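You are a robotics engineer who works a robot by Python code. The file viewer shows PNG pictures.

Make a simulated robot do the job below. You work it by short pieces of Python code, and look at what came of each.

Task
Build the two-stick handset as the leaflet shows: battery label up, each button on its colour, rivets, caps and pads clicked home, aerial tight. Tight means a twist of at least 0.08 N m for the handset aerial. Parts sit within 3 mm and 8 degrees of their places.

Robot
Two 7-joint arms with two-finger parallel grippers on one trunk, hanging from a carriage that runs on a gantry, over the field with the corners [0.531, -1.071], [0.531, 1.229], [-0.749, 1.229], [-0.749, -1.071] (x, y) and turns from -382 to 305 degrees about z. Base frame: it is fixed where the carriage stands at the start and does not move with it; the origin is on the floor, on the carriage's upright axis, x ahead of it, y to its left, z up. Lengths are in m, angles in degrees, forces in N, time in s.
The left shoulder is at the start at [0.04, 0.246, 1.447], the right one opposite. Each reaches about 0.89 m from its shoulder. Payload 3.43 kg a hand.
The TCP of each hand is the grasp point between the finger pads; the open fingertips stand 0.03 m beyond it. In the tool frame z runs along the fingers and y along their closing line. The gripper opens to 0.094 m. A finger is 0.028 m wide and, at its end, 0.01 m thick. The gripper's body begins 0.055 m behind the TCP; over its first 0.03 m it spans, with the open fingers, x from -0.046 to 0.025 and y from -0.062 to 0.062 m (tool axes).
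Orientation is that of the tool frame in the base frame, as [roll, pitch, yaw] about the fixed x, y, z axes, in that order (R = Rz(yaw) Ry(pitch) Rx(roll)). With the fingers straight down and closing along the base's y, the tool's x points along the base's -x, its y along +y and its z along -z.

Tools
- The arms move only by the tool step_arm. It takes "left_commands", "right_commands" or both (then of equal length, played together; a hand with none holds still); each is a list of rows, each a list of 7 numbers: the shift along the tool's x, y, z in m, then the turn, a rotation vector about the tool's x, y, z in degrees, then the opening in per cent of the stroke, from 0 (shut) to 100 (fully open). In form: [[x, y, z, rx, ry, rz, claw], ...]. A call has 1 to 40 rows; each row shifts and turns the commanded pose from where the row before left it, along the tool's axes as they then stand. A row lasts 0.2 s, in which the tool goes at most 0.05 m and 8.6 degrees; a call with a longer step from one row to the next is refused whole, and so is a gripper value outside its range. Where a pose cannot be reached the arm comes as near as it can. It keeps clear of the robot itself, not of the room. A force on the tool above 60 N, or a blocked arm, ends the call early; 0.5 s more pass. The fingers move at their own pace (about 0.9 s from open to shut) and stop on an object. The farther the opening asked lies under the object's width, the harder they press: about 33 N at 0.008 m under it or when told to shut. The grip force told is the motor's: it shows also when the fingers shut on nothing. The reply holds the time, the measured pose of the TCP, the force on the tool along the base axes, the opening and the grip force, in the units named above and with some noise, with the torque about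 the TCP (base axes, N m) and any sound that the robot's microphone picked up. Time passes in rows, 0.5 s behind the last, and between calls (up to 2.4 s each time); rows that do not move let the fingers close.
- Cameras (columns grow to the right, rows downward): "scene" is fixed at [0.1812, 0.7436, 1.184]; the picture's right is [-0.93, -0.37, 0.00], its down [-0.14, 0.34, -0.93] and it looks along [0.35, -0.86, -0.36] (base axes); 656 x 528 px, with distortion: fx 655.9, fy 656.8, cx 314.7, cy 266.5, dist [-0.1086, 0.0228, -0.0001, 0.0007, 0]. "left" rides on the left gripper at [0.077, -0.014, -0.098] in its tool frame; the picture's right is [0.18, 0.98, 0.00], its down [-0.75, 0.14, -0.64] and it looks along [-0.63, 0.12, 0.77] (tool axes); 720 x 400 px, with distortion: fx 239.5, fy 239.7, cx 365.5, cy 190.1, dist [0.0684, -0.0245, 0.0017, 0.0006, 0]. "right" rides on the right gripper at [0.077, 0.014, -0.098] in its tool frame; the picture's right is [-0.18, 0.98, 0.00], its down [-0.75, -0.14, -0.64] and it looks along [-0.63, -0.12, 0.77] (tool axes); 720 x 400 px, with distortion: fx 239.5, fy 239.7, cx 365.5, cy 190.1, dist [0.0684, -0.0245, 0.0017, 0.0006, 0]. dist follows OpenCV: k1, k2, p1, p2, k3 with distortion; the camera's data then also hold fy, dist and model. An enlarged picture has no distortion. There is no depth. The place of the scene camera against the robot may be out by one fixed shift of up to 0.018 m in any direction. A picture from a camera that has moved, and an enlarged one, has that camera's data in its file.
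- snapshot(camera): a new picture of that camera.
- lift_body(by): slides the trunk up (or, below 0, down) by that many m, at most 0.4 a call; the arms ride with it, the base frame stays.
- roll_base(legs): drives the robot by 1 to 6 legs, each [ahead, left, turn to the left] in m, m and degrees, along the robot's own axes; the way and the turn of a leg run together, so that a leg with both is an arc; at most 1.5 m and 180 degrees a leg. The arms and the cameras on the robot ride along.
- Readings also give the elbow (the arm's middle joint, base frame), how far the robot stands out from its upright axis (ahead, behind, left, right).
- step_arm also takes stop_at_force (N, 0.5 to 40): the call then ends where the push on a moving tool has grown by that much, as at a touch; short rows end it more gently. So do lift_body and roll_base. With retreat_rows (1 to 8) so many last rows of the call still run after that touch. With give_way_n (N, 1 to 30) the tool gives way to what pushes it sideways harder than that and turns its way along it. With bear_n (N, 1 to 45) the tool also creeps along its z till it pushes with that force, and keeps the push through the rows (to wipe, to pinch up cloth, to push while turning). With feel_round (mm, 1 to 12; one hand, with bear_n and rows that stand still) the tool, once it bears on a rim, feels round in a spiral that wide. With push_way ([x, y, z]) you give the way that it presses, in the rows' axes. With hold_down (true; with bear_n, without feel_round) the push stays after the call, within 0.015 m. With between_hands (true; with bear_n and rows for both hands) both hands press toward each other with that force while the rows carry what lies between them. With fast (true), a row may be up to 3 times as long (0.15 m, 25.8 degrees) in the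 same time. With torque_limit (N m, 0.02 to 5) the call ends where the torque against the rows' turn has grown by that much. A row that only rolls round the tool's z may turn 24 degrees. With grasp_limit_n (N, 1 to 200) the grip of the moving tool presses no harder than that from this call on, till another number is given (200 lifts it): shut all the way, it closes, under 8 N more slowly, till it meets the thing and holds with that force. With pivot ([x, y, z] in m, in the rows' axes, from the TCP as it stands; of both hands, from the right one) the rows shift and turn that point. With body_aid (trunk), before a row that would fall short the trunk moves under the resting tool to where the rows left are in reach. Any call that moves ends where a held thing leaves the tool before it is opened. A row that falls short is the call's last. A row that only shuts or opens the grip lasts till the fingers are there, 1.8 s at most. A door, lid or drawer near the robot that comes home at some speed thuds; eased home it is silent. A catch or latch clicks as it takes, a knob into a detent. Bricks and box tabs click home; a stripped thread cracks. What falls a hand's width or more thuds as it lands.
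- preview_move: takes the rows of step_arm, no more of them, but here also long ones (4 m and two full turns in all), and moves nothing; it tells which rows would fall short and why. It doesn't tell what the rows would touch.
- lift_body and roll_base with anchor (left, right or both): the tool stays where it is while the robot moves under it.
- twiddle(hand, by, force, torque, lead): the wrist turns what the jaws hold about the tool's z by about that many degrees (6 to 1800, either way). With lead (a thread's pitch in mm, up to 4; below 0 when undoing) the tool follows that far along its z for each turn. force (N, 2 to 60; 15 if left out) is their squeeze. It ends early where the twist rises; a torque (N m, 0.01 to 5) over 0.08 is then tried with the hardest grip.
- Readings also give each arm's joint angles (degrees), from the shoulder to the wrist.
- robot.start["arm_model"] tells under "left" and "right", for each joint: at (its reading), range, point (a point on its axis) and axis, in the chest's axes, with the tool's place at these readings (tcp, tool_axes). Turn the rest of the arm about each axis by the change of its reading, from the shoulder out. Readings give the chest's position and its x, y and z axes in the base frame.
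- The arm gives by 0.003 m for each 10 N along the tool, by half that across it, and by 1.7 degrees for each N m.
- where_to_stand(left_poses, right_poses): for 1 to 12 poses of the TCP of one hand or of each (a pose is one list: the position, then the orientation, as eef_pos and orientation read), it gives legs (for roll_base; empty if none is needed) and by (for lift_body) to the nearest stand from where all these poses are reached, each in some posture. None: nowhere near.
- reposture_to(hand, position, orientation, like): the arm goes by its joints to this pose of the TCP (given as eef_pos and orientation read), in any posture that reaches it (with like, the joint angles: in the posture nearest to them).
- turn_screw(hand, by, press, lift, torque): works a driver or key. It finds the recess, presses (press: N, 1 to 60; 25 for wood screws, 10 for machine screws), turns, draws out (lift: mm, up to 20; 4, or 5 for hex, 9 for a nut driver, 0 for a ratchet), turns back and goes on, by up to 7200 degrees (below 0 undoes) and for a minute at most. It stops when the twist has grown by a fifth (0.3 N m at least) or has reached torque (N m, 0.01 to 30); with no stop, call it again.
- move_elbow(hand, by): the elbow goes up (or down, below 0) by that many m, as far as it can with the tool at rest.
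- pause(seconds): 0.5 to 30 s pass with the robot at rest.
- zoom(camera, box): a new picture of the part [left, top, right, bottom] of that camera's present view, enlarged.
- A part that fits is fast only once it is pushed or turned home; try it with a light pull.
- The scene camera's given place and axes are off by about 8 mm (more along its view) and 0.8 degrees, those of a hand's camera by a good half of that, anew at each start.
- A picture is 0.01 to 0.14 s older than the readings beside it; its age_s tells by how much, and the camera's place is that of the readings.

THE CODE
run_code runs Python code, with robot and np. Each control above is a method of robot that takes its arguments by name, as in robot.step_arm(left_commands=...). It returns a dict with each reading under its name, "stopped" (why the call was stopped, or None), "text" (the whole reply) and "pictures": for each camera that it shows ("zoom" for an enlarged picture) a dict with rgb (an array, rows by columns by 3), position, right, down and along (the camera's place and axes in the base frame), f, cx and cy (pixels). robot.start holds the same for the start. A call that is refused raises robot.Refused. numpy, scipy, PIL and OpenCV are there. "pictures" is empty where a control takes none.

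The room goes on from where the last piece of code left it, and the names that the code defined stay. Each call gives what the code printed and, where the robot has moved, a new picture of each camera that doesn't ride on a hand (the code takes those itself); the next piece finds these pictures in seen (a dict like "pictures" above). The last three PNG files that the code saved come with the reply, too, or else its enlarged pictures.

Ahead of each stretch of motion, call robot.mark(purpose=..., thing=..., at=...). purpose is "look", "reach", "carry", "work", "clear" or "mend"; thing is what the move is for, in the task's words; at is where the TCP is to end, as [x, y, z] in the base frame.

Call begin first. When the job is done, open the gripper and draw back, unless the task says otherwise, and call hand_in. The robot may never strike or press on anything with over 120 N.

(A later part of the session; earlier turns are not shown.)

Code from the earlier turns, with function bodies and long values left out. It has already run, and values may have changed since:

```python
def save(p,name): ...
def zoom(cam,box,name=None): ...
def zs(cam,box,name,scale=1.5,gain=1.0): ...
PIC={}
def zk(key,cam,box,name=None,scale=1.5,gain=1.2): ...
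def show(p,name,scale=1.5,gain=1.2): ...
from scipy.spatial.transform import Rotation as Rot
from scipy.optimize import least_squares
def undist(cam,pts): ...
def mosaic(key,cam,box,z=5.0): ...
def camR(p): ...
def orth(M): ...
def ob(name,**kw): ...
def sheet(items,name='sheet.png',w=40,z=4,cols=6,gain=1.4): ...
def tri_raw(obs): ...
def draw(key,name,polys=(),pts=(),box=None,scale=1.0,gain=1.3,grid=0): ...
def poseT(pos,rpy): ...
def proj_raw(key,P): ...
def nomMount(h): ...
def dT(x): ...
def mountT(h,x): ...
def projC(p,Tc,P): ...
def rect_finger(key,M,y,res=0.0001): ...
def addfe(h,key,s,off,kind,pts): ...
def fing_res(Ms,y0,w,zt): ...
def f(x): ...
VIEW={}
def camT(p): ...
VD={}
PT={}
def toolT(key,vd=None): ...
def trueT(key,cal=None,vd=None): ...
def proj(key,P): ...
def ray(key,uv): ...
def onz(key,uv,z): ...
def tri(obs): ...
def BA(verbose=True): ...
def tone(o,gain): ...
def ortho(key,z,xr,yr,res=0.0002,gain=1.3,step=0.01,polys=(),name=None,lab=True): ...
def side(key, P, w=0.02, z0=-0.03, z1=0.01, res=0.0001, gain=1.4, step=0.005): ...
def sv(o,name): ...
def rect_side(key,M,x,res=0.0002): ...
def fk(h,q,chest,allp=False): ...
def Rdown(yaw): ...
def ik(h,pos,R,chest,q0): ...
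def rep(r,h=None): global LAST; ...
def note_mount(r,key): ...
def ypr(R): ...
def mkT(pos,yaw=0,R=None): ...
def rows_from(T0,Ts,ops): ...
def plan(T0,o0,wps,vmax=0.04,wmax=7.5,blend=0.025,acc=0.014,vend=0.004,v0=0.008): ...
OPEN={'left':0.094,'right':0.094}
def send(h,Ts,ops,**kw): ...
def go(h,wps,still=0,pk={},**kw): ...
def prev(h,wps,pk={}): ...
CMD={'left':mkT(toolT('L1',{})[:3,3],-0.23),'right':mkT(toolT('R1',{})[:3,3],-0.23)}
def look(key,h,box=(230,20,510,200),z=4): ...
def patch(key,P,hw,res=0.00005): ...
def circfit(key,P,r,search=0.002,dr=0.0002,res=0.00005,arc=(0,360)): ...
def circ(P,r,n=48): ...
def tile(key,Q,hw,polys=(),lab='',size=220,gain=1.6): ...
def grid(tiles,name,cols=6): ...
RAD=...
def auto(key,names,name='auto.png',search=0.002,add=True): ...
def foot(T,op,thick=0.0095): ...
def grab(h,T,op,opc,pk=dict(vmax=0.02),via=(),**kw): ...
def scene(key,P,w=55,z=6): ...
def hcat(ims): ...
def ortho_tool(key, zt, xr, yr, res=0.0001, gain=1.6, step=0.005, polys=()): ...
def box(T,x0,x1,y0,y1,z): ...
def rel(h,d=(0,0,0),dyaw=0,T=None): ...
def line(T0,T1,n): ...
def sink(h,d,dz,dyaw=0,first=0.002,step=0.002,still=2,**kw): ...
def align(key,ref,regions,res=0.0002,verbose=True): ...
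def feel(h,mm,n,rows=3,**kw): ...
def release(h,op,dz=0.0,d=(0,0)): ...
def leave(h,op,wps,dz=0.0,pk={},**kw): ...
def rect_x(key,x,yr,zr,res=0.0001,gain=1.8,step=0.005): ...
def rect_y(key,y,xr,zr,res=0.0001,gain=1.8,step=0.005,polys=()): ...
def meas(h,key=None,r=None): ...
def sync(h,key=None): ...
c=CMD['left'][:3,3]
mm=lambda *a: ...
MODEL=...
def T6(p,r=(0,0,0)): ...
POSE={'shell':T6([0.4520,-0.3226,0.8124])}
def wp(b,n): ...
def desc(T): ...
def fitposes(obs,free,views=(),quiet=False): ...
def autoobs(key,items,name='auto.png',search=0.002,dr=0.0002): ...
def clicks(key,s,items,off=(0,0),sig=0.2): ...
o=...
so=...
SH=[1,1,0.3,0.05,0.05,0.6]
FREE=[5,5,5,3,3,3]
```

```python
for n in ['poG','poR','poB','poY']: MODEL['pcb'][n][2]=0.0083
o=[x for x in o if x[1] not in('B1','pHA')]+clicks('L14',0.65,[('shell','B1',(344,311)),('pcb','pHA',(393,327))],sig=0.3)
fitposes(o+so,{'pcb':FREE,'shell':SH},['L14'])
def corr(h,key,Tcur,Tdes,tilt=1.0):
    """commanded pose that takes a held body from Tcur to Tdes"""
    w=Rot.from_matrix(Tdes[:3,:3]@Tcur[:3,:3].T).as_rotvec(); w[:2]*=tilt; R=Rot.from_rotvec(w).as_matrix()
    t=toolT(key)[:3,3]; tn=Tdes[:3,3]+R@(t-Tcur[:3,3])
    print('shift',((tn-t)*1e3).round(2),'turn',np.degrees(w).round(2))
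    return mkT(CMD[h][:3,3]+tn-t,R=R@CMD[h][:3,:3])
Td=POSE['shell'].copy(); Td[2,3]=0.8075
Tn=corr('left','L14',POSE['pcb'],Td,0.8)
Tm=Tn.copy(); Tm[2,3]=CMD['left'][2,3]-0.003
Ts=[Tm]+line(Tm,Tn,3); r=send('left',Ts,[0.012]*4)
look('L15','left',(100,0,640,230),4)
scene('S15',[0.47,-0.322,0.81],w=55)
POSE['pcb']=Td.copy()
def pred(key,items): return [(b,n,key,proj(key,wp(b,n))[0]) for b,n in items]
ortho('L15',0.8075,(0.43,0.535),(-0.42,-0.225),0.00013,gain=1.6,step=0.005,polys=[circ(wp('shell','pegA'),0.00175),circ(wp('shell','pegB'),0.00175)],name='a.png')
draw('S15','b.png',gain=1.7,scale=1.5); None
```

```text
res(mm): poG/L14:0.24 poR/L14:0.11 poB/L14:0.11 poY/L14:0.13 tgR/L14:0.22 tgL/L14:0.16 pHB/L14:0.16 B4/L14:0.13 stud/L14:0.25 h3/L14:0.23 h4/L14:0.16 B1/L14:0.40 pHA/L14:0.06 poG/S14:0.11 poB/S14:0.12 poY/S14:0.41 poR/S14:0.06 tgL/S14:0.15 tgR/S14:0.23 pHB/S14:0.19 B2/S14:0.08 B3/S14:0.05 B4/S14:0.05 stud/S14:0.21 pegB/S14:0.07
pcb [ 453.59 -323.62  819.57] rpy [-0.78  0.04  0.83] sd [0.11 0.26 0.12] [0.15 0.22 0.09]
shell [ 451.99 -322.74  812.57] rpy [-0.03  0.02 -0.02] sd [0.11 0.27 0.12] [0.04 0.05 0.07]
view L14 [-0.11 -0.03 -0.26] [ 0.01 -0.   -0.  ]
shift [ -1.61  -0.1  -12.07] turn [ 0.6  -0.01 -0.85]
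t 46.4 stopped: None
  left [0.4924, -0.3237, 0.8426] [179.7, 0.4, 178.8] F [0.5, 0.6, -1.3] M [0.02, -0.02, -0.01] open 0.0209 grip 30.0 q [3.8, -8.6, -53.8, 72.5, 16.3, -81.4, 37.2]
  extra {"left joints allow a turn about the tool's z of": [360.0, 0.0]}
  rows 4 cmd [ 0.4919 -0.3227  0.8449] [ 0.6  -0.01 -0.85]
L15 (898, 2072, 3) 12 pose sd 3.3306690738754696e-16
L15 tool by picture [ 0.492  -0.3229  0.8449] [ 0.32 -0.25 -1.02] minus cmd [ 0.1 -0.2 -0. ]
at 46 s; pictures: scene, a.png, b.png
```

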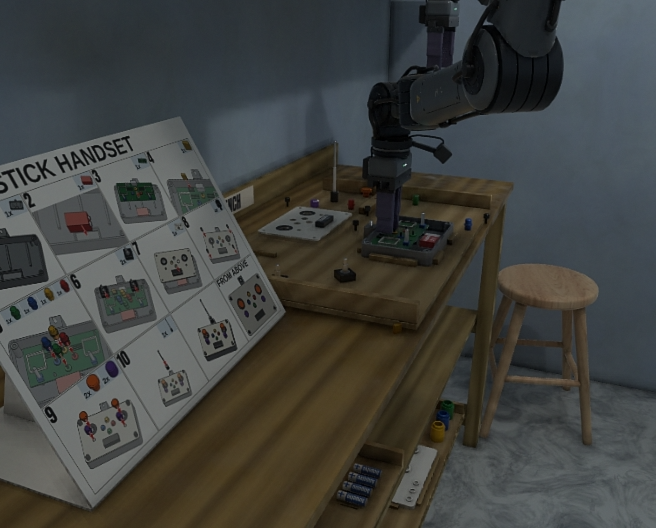

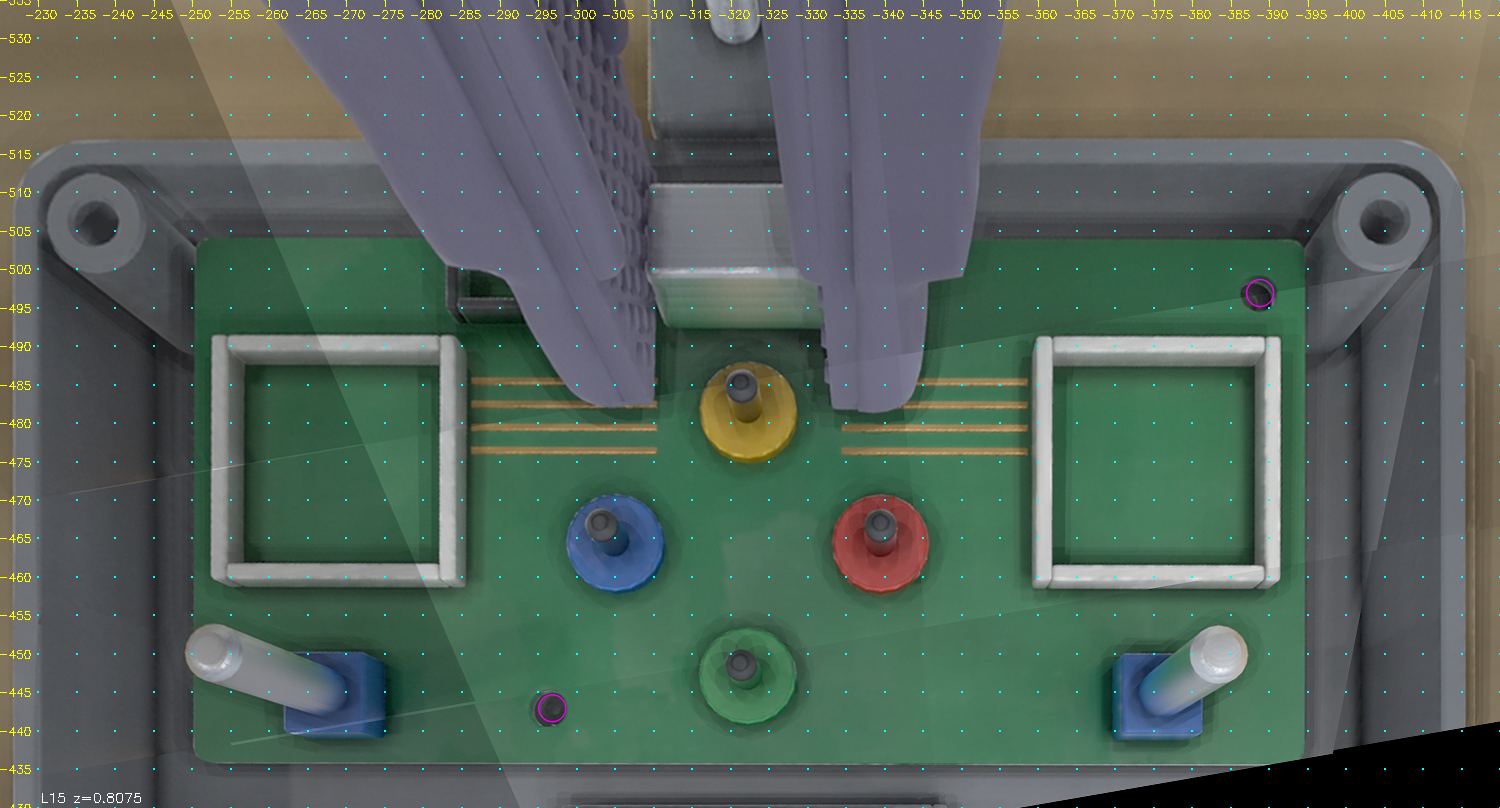

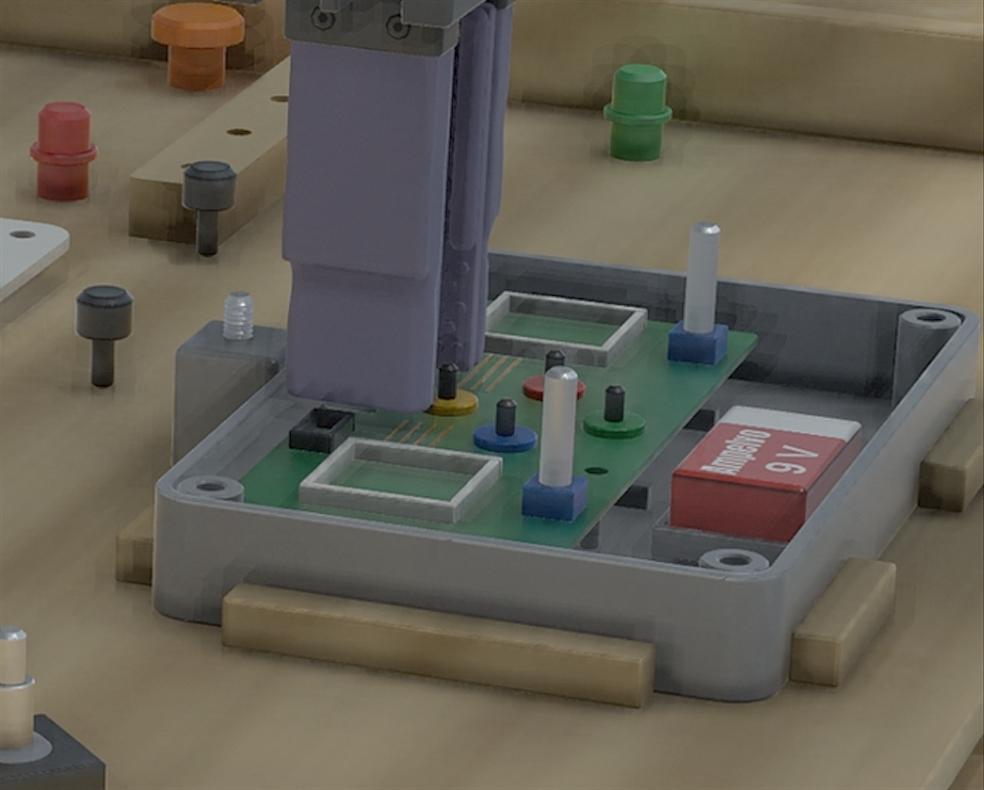

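```python
def oclicks(key,z,xr,yr,res,items,sig=0.2): return [(b,n,key,proj(key,[xr[1]-v*res,yr[1]-u*res,z])[0],sig) for b,n,(u,v) in items]
o=oclicks('L15',0.8075,(0.43,0.535),(-0.42,-0.225),0.00013,[('shell','B1',(1385,221.5)),('shell','B4',(96,222)),('pcb','pHA',(1258.5,294)),('pcb','pHB',(550,709.5)),('pcb','poG',(740.5,663)),('pcb','poB',(600,523)),('pcb','poR',(880.5,522)),('pcb','poY',(741.5,382)),('pcb','tgL',(210,649)),('pcb','tgR',(1219,651))])
so=clicks('S15',1.5,[('pcb','poG',(615.5,387.5)),('pcb','poB',(506.5,401)),('pcb','poR',(555.5,352)),('pcb','tgL',(562.5,370)),('pcb','tgR',(705.5,225)),('pcb','pHB',(596.5,470.5)),('shell','B2',(929,318)),('shell','B3',(734,560.5)),('shell','B4',(210.5,486.5)),('shell','stud',(238,294))])
fitposes(o+so,{'pcb':FREE,'shell':[0.1,0.1,0.1,0.02,0.02,0.05]},['L15'])
e=POSE['shell'][:3,3]-POSE['pcb'][:3,3]; print(e)
if np.linalg.norm(e[:2])<0.0008:
    r=sink('left',e[:2]*0.6,0.0115,0,first=0.0015,step=0.0015,stop_at_force=3)
    look('L16','left',(100,0,640,230),4); scene('S16',[0.47,-0.322,0.81],w=55)
    sv(hcat([draw('L16',None,gain=1.6,scale=0.45),draw('S16',None,gain=1.7)]),'a.png')
```

```text
res(mm): B1/L15:0.27 B4/L15:0.32 pHA/L15:0.17 pHB/L15:0.34 poG/L15:0.02 poB/L15:0.14 poR/L15:0.22 poY/L15:0.22 tgL/L15:0.14 tgR/L15:0.30 poG/S15:0.11 poB/S15:0.11 poR/S15:0.15 tgL/S15:0.14 tgR/S15:0.22 pHB/S15:0.05 B2/S15:0.07 B3/S15:0.03 B4/S15:0.04 stud/S15:0.22
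pcb [ 451.29 -323.11  807.14] rpy [-0.07 -0.01 -0.14] sd [0.11 0.22 0.11] [0.14 0.22 0.09]
shell [ 451.96 -322.72  812.59] rpy [-0.03  0.03 -0.01] sd [0.07 0.1  0.07] [0.02 0.02 0.04]
view L15 [-0.65 -0.7  -0.61] [-0. -0. -0.]
[0.0007 0.0004 0.0054]
t 48.5 stopped: stopped in row 8 (left hand): the force on the tool changed by as much as was asked; the commanded pose now lies on the row's line, as far along as the tool got
  left [0.4927, -0.3221, 0.836] [179.7, 0.4, 178.8] F [-0.5, -0.2, 0.7] M [0.05, 0.0, 0.01] open 0.0209 grip 29.6 q [4.3, -8.5, -53.3, 70.8, 12.0, -80.0, 41.1]
  extra {"left joints allow a turn about the tool's z of": [360.0, 0.0], 'stopped in row 8 (left hand)': "the force on the tool changed by as much as was asked; the commanded pose now lies on the row's line, as far along as the tool got"}
  rows 10 cmd [ 0.4923 -0.3225  0.8334] [ 0.6  -0.01 -0.85]
L16 (898, 2072, 3) 12 pose sd 1.1102230246251565e-16
L16 tool by picture [ 0.4923 -0.3227  0.8373] [ 0.31 -0.4  -1.08] minus cmd [ 0.  -0.3  3.9]
at 49 s; pictures: scene, a.png
```

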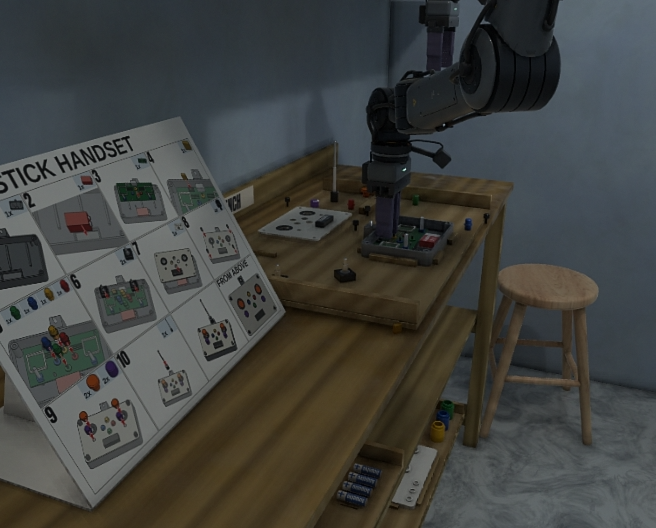

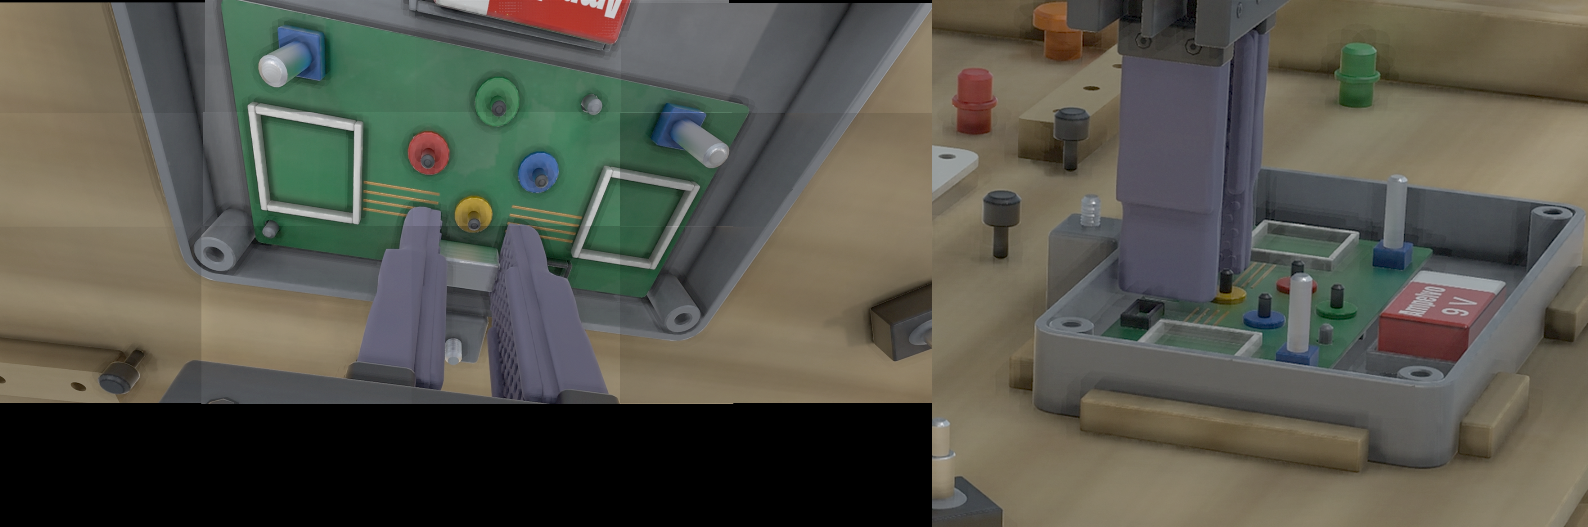

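```python
PIC['l_cr']['cam']='left'; VIEW['l_cr']='L0'
xr,yr=(0.35,0.41),(-0.045,0.015)
sv(np.hstack([ortho('l_cr',0.791,xr,yr,0.00011,step=0.005,gain=1.6),ortho('l_cr',0.8217,xr,yr,0.00011,step=0.005,gain=1.6),ortho('s_cr',0.778,xr,yr,0.00011,step=0.005,gain=1.8)]),'a.png')
sv(np.hstack([ortho('L16',0.8045,(0.485,0.512),(-0.315,-0.275),0.00008,step=0.005,gain=2.2),rect_y('S16',-0.285,(0.48,0.52),(0.793,0.82),res=0.00008,gain=2.2)]),'b.png')
```

```text
at 49 s; pictures: a.png, b.png
```

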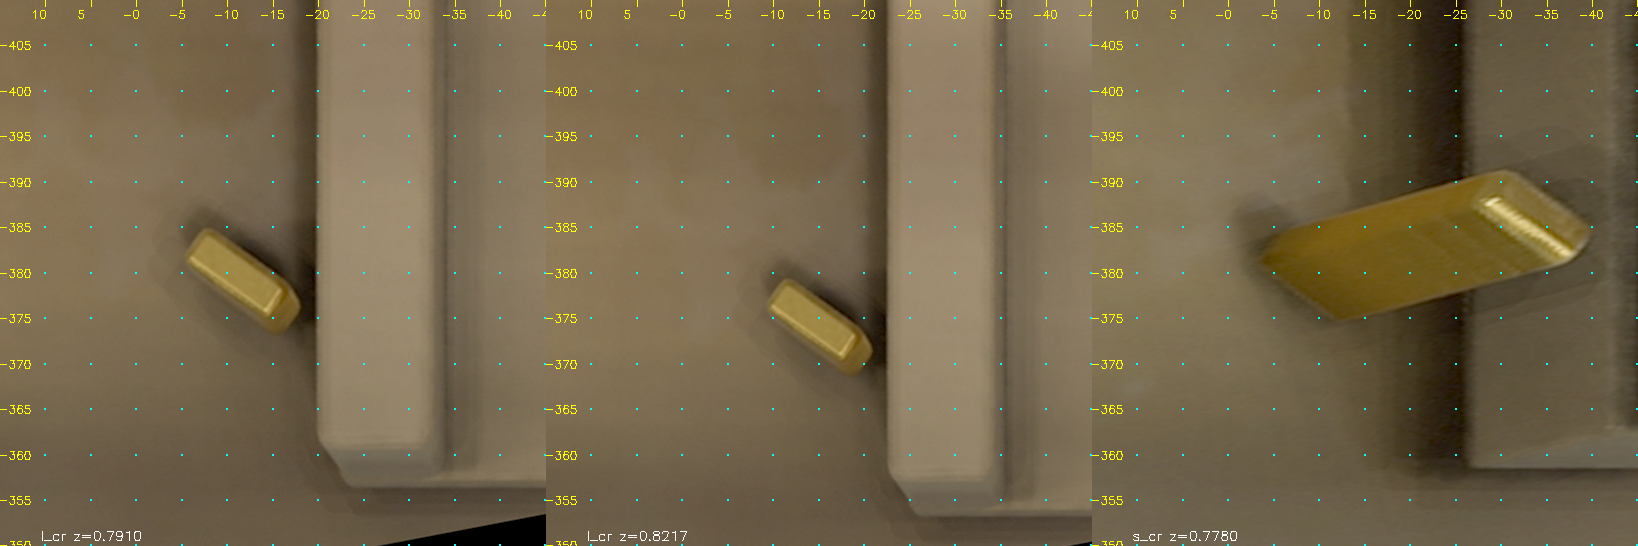

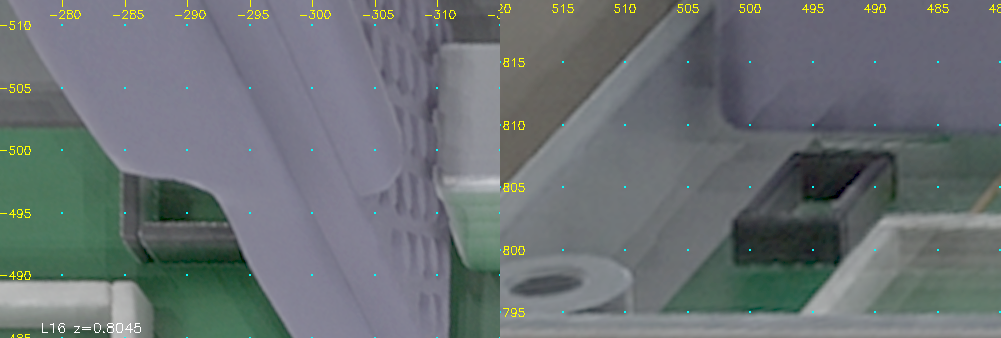

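```python
def att(tx,ty,yaw): return Rot.from_euler('zyx',[yaw,ty,tx],degrees=True).as_matrix()@Rdown(0)
CMD['left']=mkT([0.4923,-0.3226,0.8368],R=att(0.3,-0.25,-0.98))
XT=np.array([0.3817,-0.0028])
c=CMD['left'][:3,3].copy()
robot.mark(purpose='clear',thing='circuit board',at=[c[0],c[1],0.885])
Ts,ops=release('left',0.028,-0.0003)
wps=[(mkT([c[0],c[1],0.885],-1),0.028),(mkT([*XT,0.885],-100),0.017),(mkT([*XT,0.857],-100),0.017)]
T2,o2=plan(Ts[-1],0.028,wps)
print(robot.preview_move(left_commands=rows_from(CMD['left'],Ts+T2,ops+o2))['text'])
def run2(h,Ts,ops,n,mark2,**kw):
    """one path in two calls, so that each stretch has its mark"""
    send(h,Ts[:n],ops[:n]); robot.mark(**mark2); return send(h,Ts[n:],ops[n:],**kw)
T1,o1=plan(Ts[-1],0.028,[(mkT([c[0],c[1],0.862],-1),0.028)],vend=0.015)
send('left',Ts+T1,ops+o1)
look('L17','left',(100,0,640,230),4); scene('S17',[0.47,-0.322,0.81],w=55)
robot.mark(purpose='reach',thing='crystal',at=[*XT,0.811])
r=go('left',wps,pk=dict(v0=0.015))
look('L18','left',(250,0,520,200),5)
sv(hcat([draw('L17',None,gain=1.6,scale=0.42),draw('L18',None,gain=1.6,scale=0.45)]),'a.png')
```

```text
every row is in reach
t 50.3 stopped: None
  left [0.4909, -0.3221, 0.8599] [179.7, -0.1, 178.9] F [0.0, 0.9, -0.9] M [-0.02, 0.01, 0.0] open 0.028 grip 0.0 q [3.8, -7.3, -53.8, 76.4, 12.5, -84.6, 40.8]
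  extra {"left joints allow a turn about the tool's z of": [360.0, -20.0]}
  rows 5 cmd [ 0.4923 -0.3226  0.862 ] [-0.  0. -1.]
L17 (898, 2072, 3) 12 pose sd 2.220446049250313e-16
L17 tool by picture [ 0.4927 -0.3232  0.8606] [ 0.19  0.11 -1.06] minus cmd [ 0.4 -0.6 -1.4]
t 54.4 stopped: None
  left [0.3818, -0.0018, 0.8564] [180.0, -0.1, 79.9] F [0.3, -0.5, 0.4] M [0.02, -0.01, -0.01] open 0.018 grip 0.1 q [-32.8, 20.5, -10.5, 113.6, -40.5, -73.1, -40.4]
  extra {"left joints allow a turn about the tool's z of": [200.0, -180.0]}
  rows 18 cmd [ 0.3817 -0.0028  0.857 ] [  -0.    0. -100.]
L18 (972, 1323, 3) 9 pose sd 1.3877787807814457e-17
L18 tool by picture [ 0.3816 -0.0022  0.8575] [  0.14  -0.01 -99.97] minus cmd [-0.1  0.6  0.5]
at 54 s; pictures: scene, a.png
```

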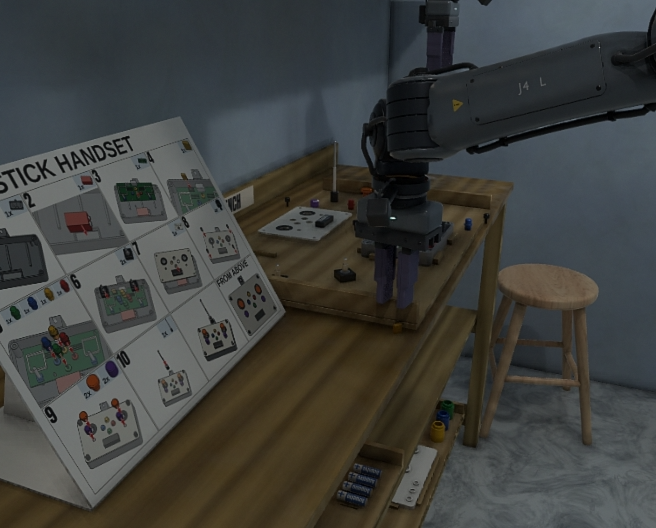

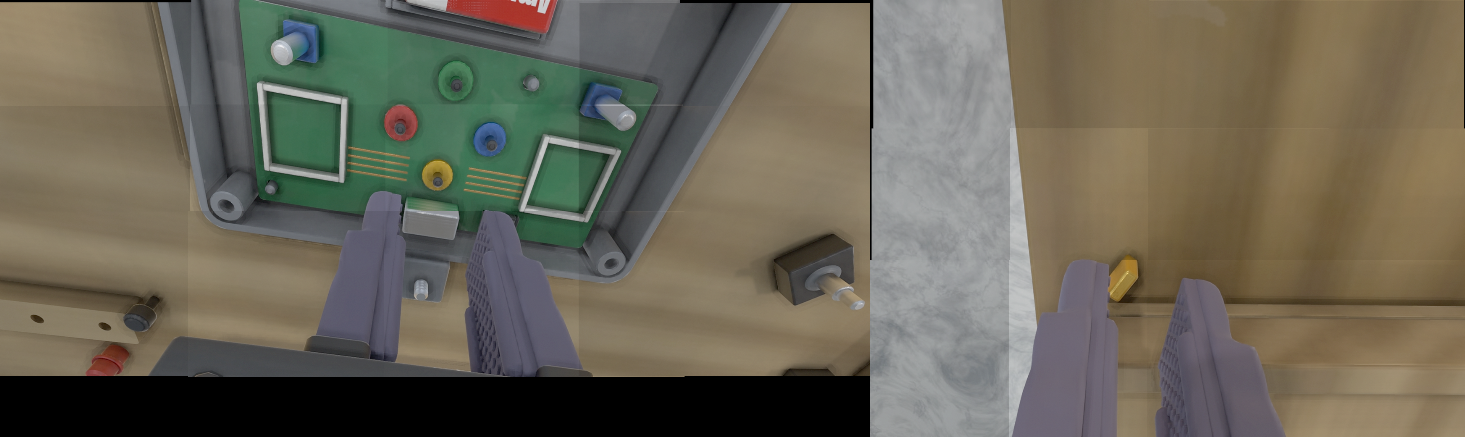

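```python
T=toolT('L18'); xr,yr=(0.355,0.41),(-0.04,0.02)
f1=foot(T,0.017,0.0135)
sv(np.hstack([ortho('L18',0.791,xr,yr,0.00011,step=0.005,gain=1.6,polys=f1),ortho('L18',0.8217,xr,yr,0.00011,step=0.005,gain=1.6,polys=f1),ortho('l_cr',0.791,xr,yr,0.00011,step=0.005,gain=1.6,polys=f1)]),'a.png')
```

```text
at 54 s; pictures: a.png
```

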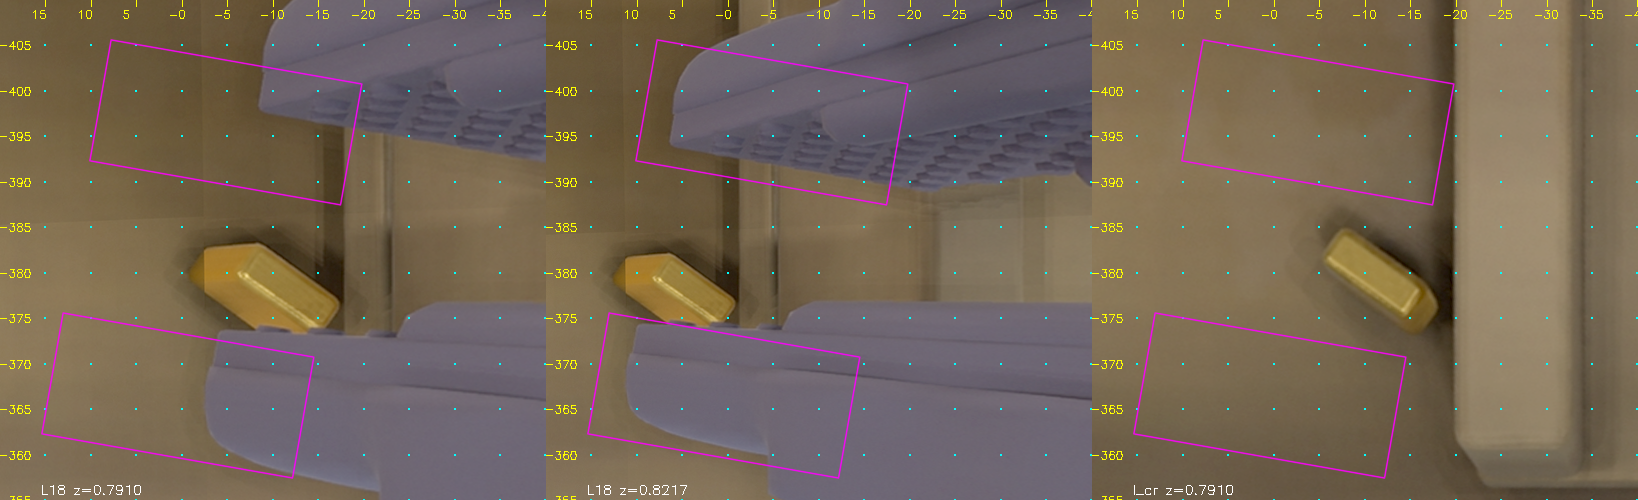

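```python
T=rel('left',[-0.0022,-0.0013,-0.046],3)
Tm=T.copy(); Tm[2,3]=0.849
def grab2(h,Tm,T,op,opc,vmax=0.012,**kw):
    Ts,ops=plan(CMD[h],OPEN[h],[(Tm,op),(T,op)],vmax=vmax,blend=0.004,vend=0.003)
    return send(h,Ts+[Ts[-1]]*3,ops+[op,op,opc],**kw)
r=grab2('left',Tm,T,0.017,0.0,grasp_limit_n=12)
look('L19','left',(300,70,440,190),6); scene('S19',[0.38,-0.01,0.79])
sv(hcat([draw('L19',None,gain=1.6,scale=0.7),draw('S19',None,gain=1.7)]),'a.png')
```

```text
t 57.1 stopped: None
  left [0.3791, -0.0019, 0.812] [-179.9, -0.1, 82.9] F [0.5, -0.1, 0.3] M [0.01, -0.02, -0.02] open 0.0041 grip 14.1 q [-28.7, 25.9, -20.1, 105.3, -28.6, -66.2, -39.9]
  extra {'left_mean force': [0.09, -0.02, -0.13], 'right_mean force': [-0.07, -0.09, 0.36], "left joints allow a turn about the tool's z of": [230.0, -130.0]}
  rows 8 cmd [ 0.3795 -0.0041  0.811 ] [ -0.   0. -97.]
L19 (710, 835, 3) 6 pose sd 1.1102230246251565e-16
L19 tool by picture [ 0.3784 -0.0028  0.8129] [  0.14  -0.09 -97.04] minus cmd [-1.1  1.3  1.9]
at 57 s; pictures: scene, a.png
```

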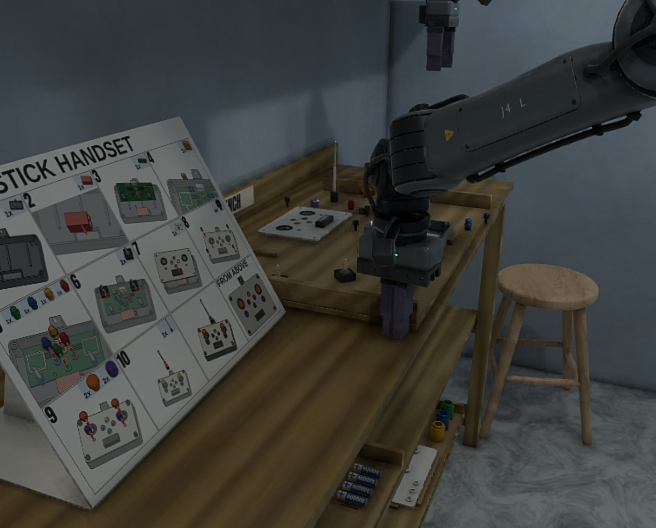

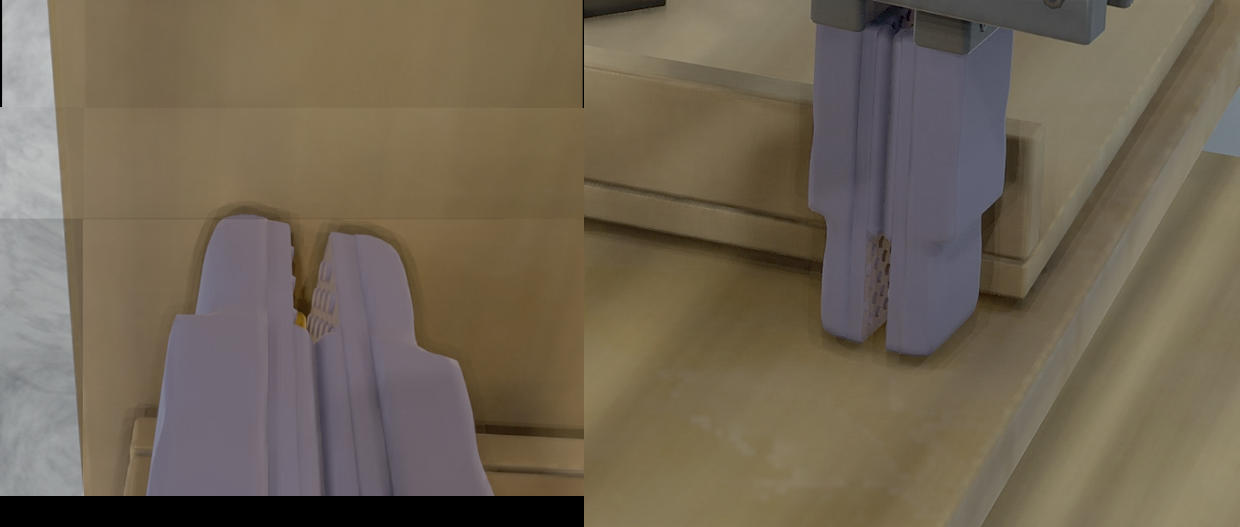

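```python
robot.mark(purpose='carry',thing='crystal',at=[0.380,0.032,0.812])
T0=CMD['left'].copy()
Tb=rel('left',[0.001,0.036,0],7); Ta=rel('left',[0,0.002,0.003]); Tb2=rel('left',[0,0,0.003],T=Tb); Tb=rel('left',[0,0,-0.0004],T=Tb)
Ts,ops=plan(T0,0.0,[(Ta,0),(Tb2,0),(Tb,0)],vmax=0.012,blend=0.002,v0=0.004,vend=0.002,acc=0.006)
r=send('left',Ts+[Tb]*3,ops+[0,0,0.020])
look('L20','left',(300,70,440,190),6); scene('S20',[0.38,0.025,0.79])
T=toolT('L20'); xr,yr=(0.355,0.405),(0.0,0.05)
sv(hcat([ortho('L20',0.791,xr,yr,0.0001,step=0.005,gain=1.6,polys=foot(T,0.02)),draw('S20',None,gain=1.7)]),'a.png')
```

```text
t 59.4 stopped: None
  left [0.3799, 0.0322, 0.8114] [179.9, 0.1, 90.0] F [0.5, -0.7, 1.7] M [-0.01, -0.01, 0.0] open 0.0203 grip 0.0 q [-31.9, 24.3, -11.5, 105.2, -32.9, -64.2, -36.4]
  extra {'left_mean force': [-0.08, -0.04, -0.18], 'right_mean force': [0.19, 0.06, -0.25], "left joints allow a turn about the tool's z of": [230.0, -120.0]}
  rows 9 cmd [0.3805 0.0319 0.8106] [ -0.   0. -90.]
L20 (710, 835, 3) 6 pose sd 1.1102230246251565e-16
L20 tool by picture [0.3791 0.0316 0.8127] [ -0.13  -0.06 -90.07] minus cmd [-1.4 -0.3  2.1]
at 59 s; pictures: scene, a.png
```

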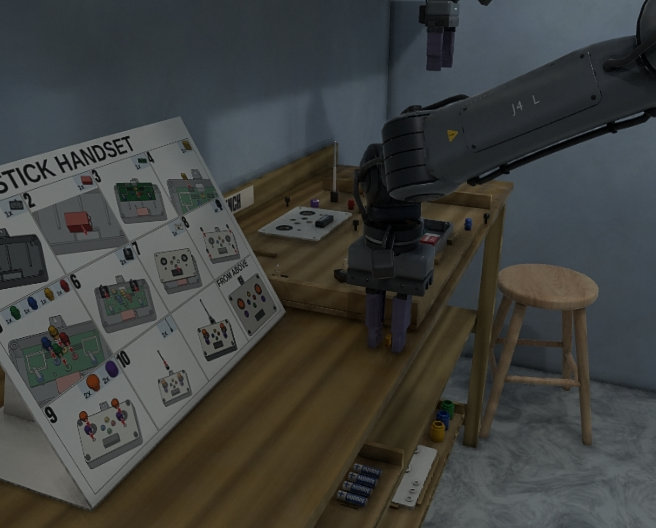

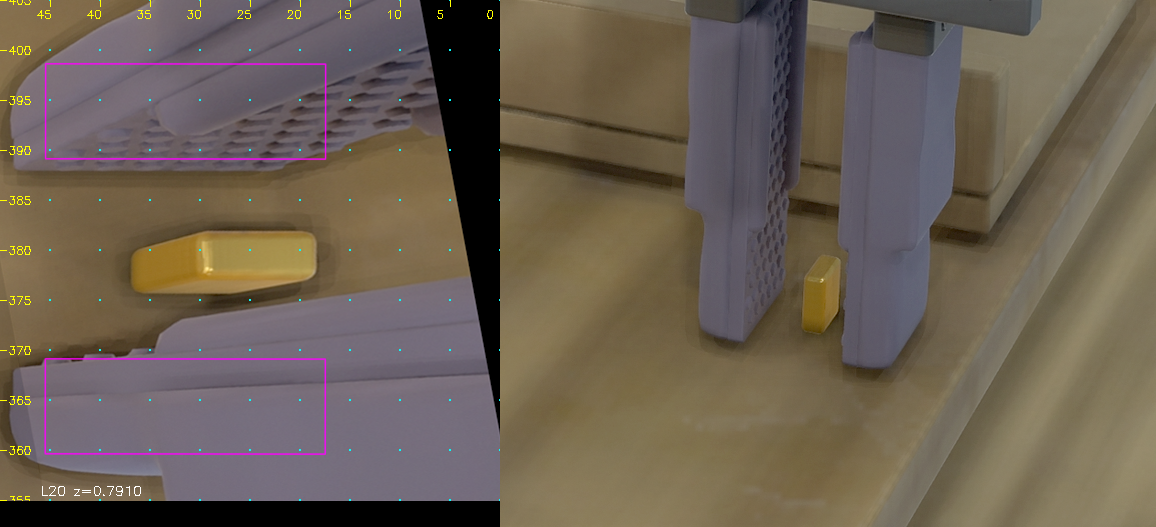

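```python
robot.mark(purpose='reach',thing='crystal',at=[0.372,0.024,0.8135])
pv=CMD['left'][:3,3]+[0.0003,-0.0075,0]
Ts=[]
fr=np.r_[0.05,np.linspace(0.135,0.955,10),1.0]
for f_ in fr:
    yw=-90+90*f_; p=pv-0.0072*np.array([np.cos(np.radians(yw)),np.sin(np.radians(yw)),0])+[0,0,0.0015*min(1,f_*4)]
    Ts.append(mkT(p,yw))
r=send('left',Ts+[Ts[-1]]*2,[0.020]*len(Ts)+[0.020,0.0],grasp_limit_n=15)
look('L21','left',(300,70,440,190),6); scene('S21',[0.38,0.025,0.79])
sv(hcat([ortho_tool('L21',0.0225,(-0.02,0.02),(-0.02,0.02),0.00008),draw('S21',None,gain=1.7)]),'a.png')
```

```text
t 63.4 stopped: None
  left [0.3735, 0.026, 0.8112] [179.7, -0.2, -179.8] F [-0.1, -0.6, 0.5] M [0.01, 0.02, 0.01] open 0.0113 grip 14.3 q [-38.1, -0.1, -0.2, 107.0, 1.2, -69.1, -0.7]
  extra {'left_mean force': [0.01, -0.02, 0.15], 'right_mean force': [0.1, 0.12, -0.49], "left joints allow a turn about the tool's z of": [320.0, -30.0]}
  rows 14 cmd [0.3736 0.0244 0.8121] [-0.  0.  0.]
L21 (710, 835, 3) 6 pose sd 1.1102230246251565e-16
L21 tool by picture [0.3724 0.0247 0.8127] [0.16 0.29 0.18] minus cmd [-1.2  0.3  0.6]
at 63 s; pictures: scene, a.png
```

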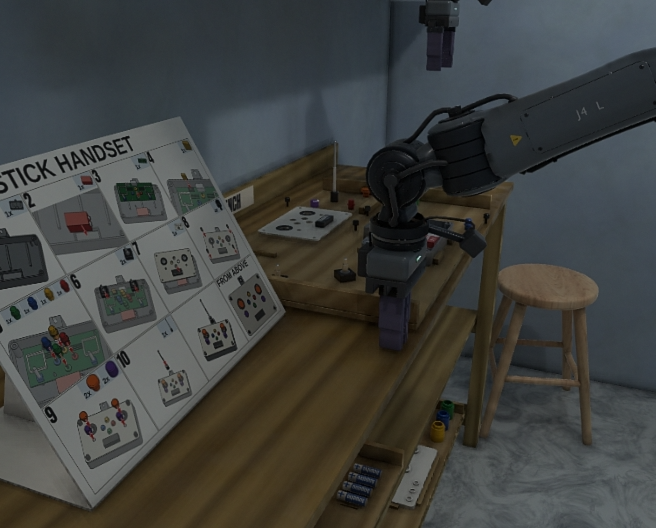

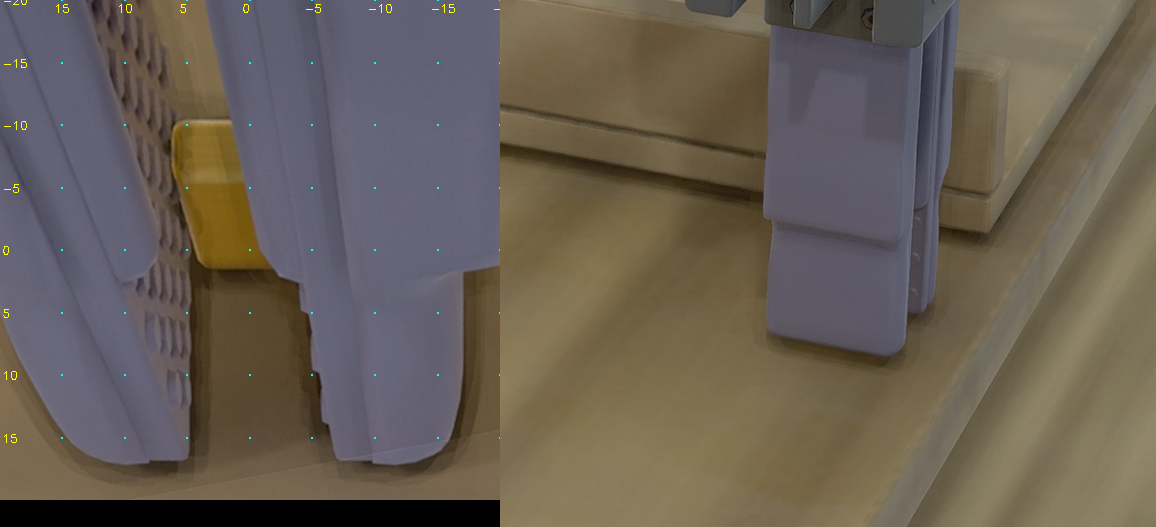

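```python
robot.mark(purpose='carry',thing='crystal',at=[0.4896,-0.2927,0.833])
c=CMD['left'][:3,3]
r=go('left',[(mkT([c[0],c[1],0.878]),0),(mkT([0.4896,-0.2925,0.878]),0),(mkT([0.4896,-0.2925,0.8405]),0)],pk=dict(blend=0.018))
look('L22','left',(130,0,600,200),5); scene('S22',[0.47,-0.322,0.81],w=55)
sv(hcat([draw('L22',None,gain=1.6,scale=0.4),draw('S22',None,gain=1.7)]),'a.png')
ortho('L22',0.8025,(0.44,0.52),(-0.345,-0.235),0.00008,gain=1.8,step=0.005,name='b.png'); None
```

```text
t 66.7 stopped: None
  left [0.4918, -0.2911, 0.8396] [179.7, -0.2, -179.8] F [0.8, -0.6, -0.2] M [0.01, -0.01, 0.01] open 0.0113 grip 13.7 q [1.0, -5.6, -51.2, 76.8, 18.9, -81.7, 33.1]
  extra {"left joints allow a turn about the tool's z of": [360.0, -30.0]}
  rows 15 cmd [ 0.4896 -0.2925  0.8405] [-0.  0.  0.]
L22 (973, 2256, 3) 12 pose sd 1.1102230246251565e-16
L22 tool by picture [ 0.4904 -0.2926  0.8396] [0.21 0.18 0.23] minus cmd [ 0.8 -0.1 -0.9]
at 67 s; pictures: scene, a.png, b.png
```

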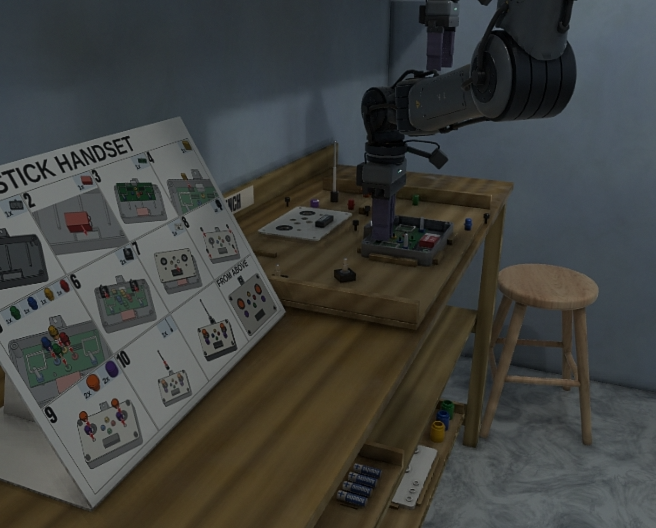

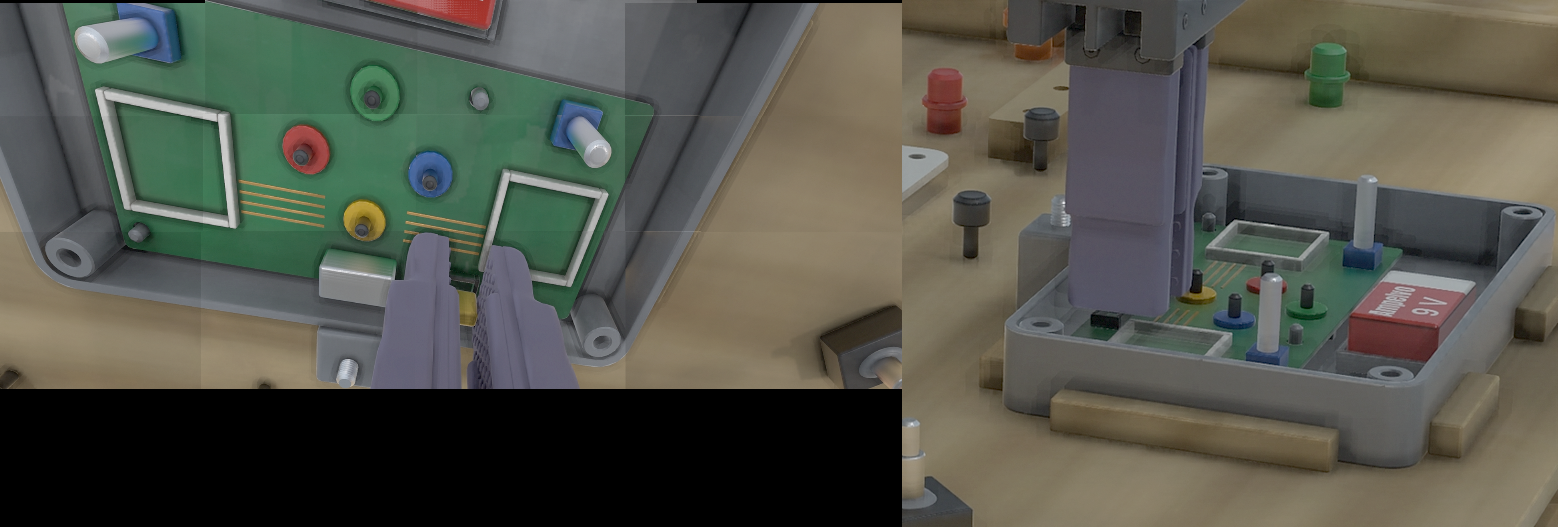

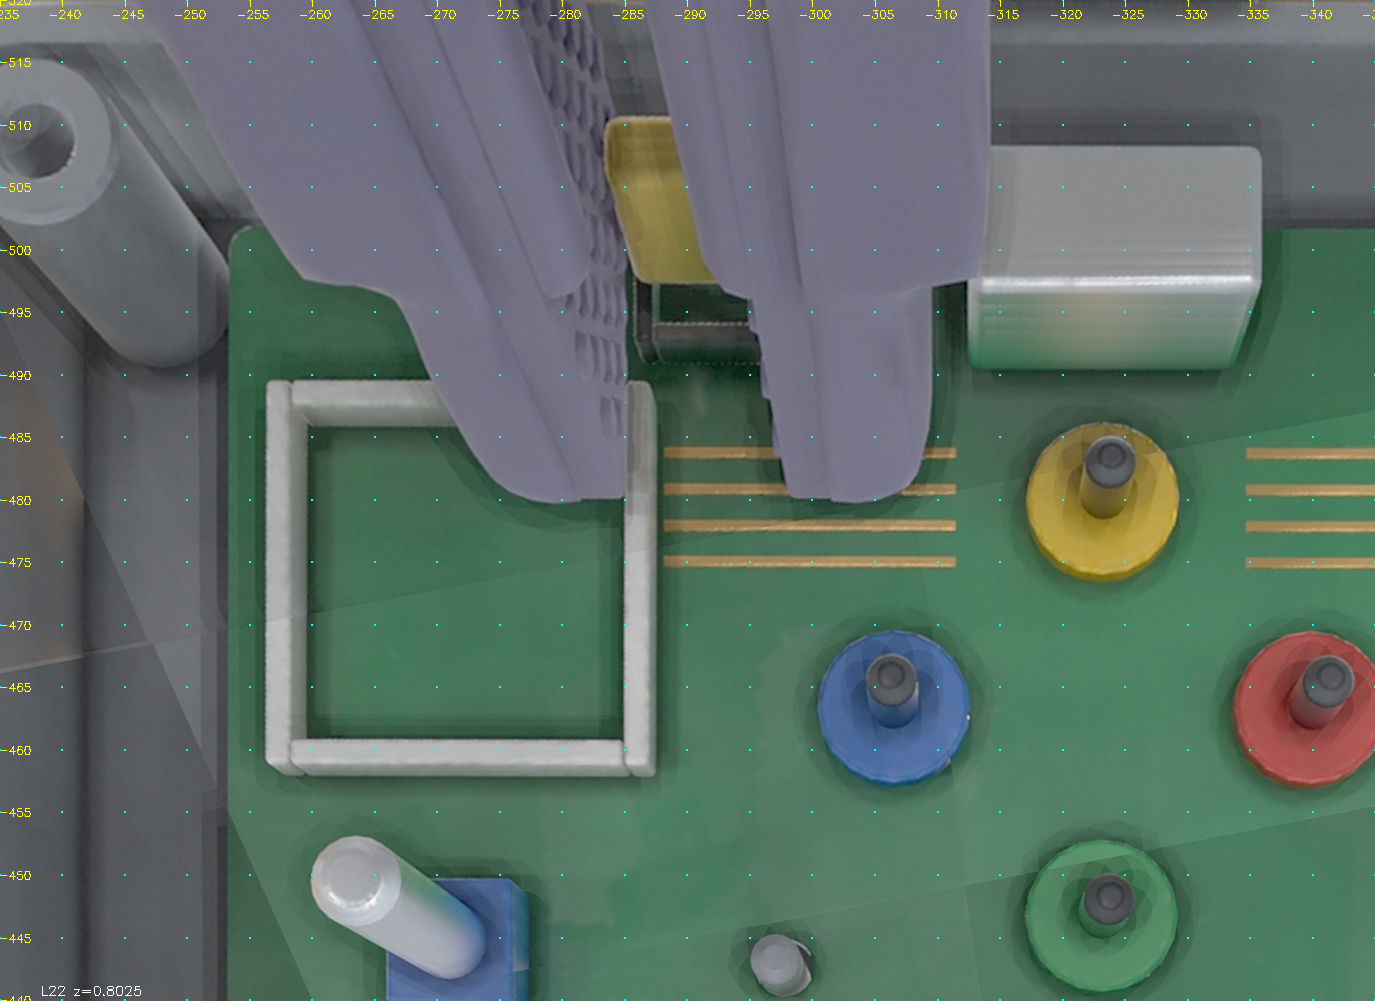

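```python
def nudge(h,d,dyaw=0,n=2,**kw):
    T=rel(h,d,dyaw); Ts=line(CMD[h],T,n)+[T]; return send(h,Ts,[OPEN[h]]*len(Ts),**kw)
r=nudge('left',[-0.0004,-0.0009,-0.0018],-0.2)
look('L23','left',(300,90,420,180),6)
T=toolT('L23'); bb=box(T,-.0096,-.0050,-.0055,.0060,0.0343); print(bb[0])
ortho('L23',0.8025,(0.485,0.512),(-0.31,-0.275),0.00005,gain=2.0,step=0.005,polys=[bb],name='b.png'); None
```

```text
t 67.5 stopped: None
  left [0.4892, -0.2922, 0.8378] [179.7, -0.2, -179.8] F [0.5, -0.6, -0.5] M [0.01, 0.04, 0.02] open 0.0113 grip 14.0 q [1.0, -5.8, -51.3, 76.3, 18.9, -81.3, 33.2]
  extra {"left joints allow a turn about the tool's z of": [360.0, -30.0]}
  rows 3 cmd [ 0.4892 -0.2934  0.8387] [-0.   0.  -0.2]
L23 (534, 717, 3) 4 pose sd 0.0
L23 tool by picture [ 0.4894 -0.294   0.8382] [0.24 0.33 0.18] minus cmd [ 0.2 -0.6 -0.5]
[ 0.4988 -0.2994  0.8038]
at 67 s; pictures: scene, b.png
```

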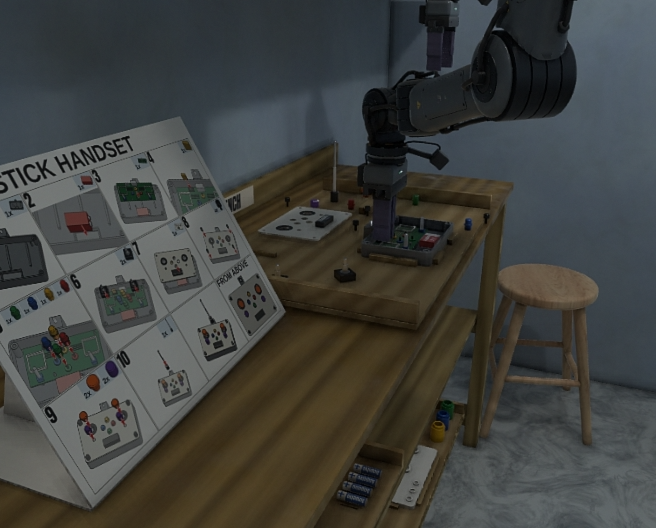

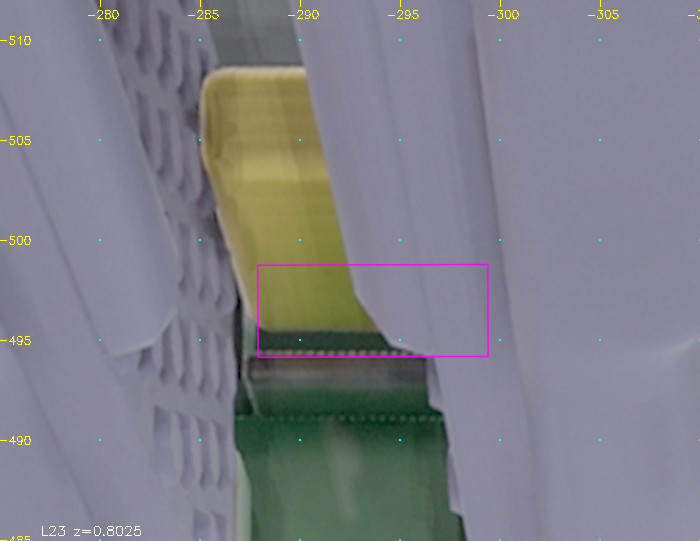

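```python
r=sink('left',(0.0002,0.0),0.0062,0,first=0.0008,step=0.0012,stop_at_force=3)
look('L24','left',(300,90,420,180),6); scene('S24',[0.49,-0.30,0.805],w=55)
sv(hcat([ortho('L24',0.8025,(0.485,0.512),(-0.31,-0.275),0.00005,gain=2.0,step=0.005),draw('S24',None,gain=1.8,box=[228,170,428,330],scale=3.3)]),'b.png')
```

```text
t 68.9 stopped: stopped in row 5 (left hand): the force on the tool changed by as much as was asked; the commanded pose now lies on the row's line, as far along as the tool got
  left [0.4903, -0.293, 0.8352] [179.9, -0.2, 179.7] F [0.1, 1.1, -0.3] M [-0.02, -0.02, -0.02] open 0.0113 grip 13.7 q [1.1, -6.0, -51.1, 75.7, 18.5, -80.9, 32.9]
  extra {"left joints allow a turn about the tool's z of": [360.0, -30.0], 'stopped in row 5 (left hand)': "the force on the tool changed by as much as was asked; the commanded pose now lies on the row's line, as far along as the tool got"}
  rows 8 cmd [ 0.4894 -0.2934  0.8325] [-0.   0.  -0.2]
L24 (534, 717, 3) 4 pose sd 0.0
L24 tool by picture [ 0.4897 -0.293   0.8362] [ 0.25  0.21 -0.31] minus cmd [0.3 0.4 3.7]
at 69 s; pictures: scene, b.png
```

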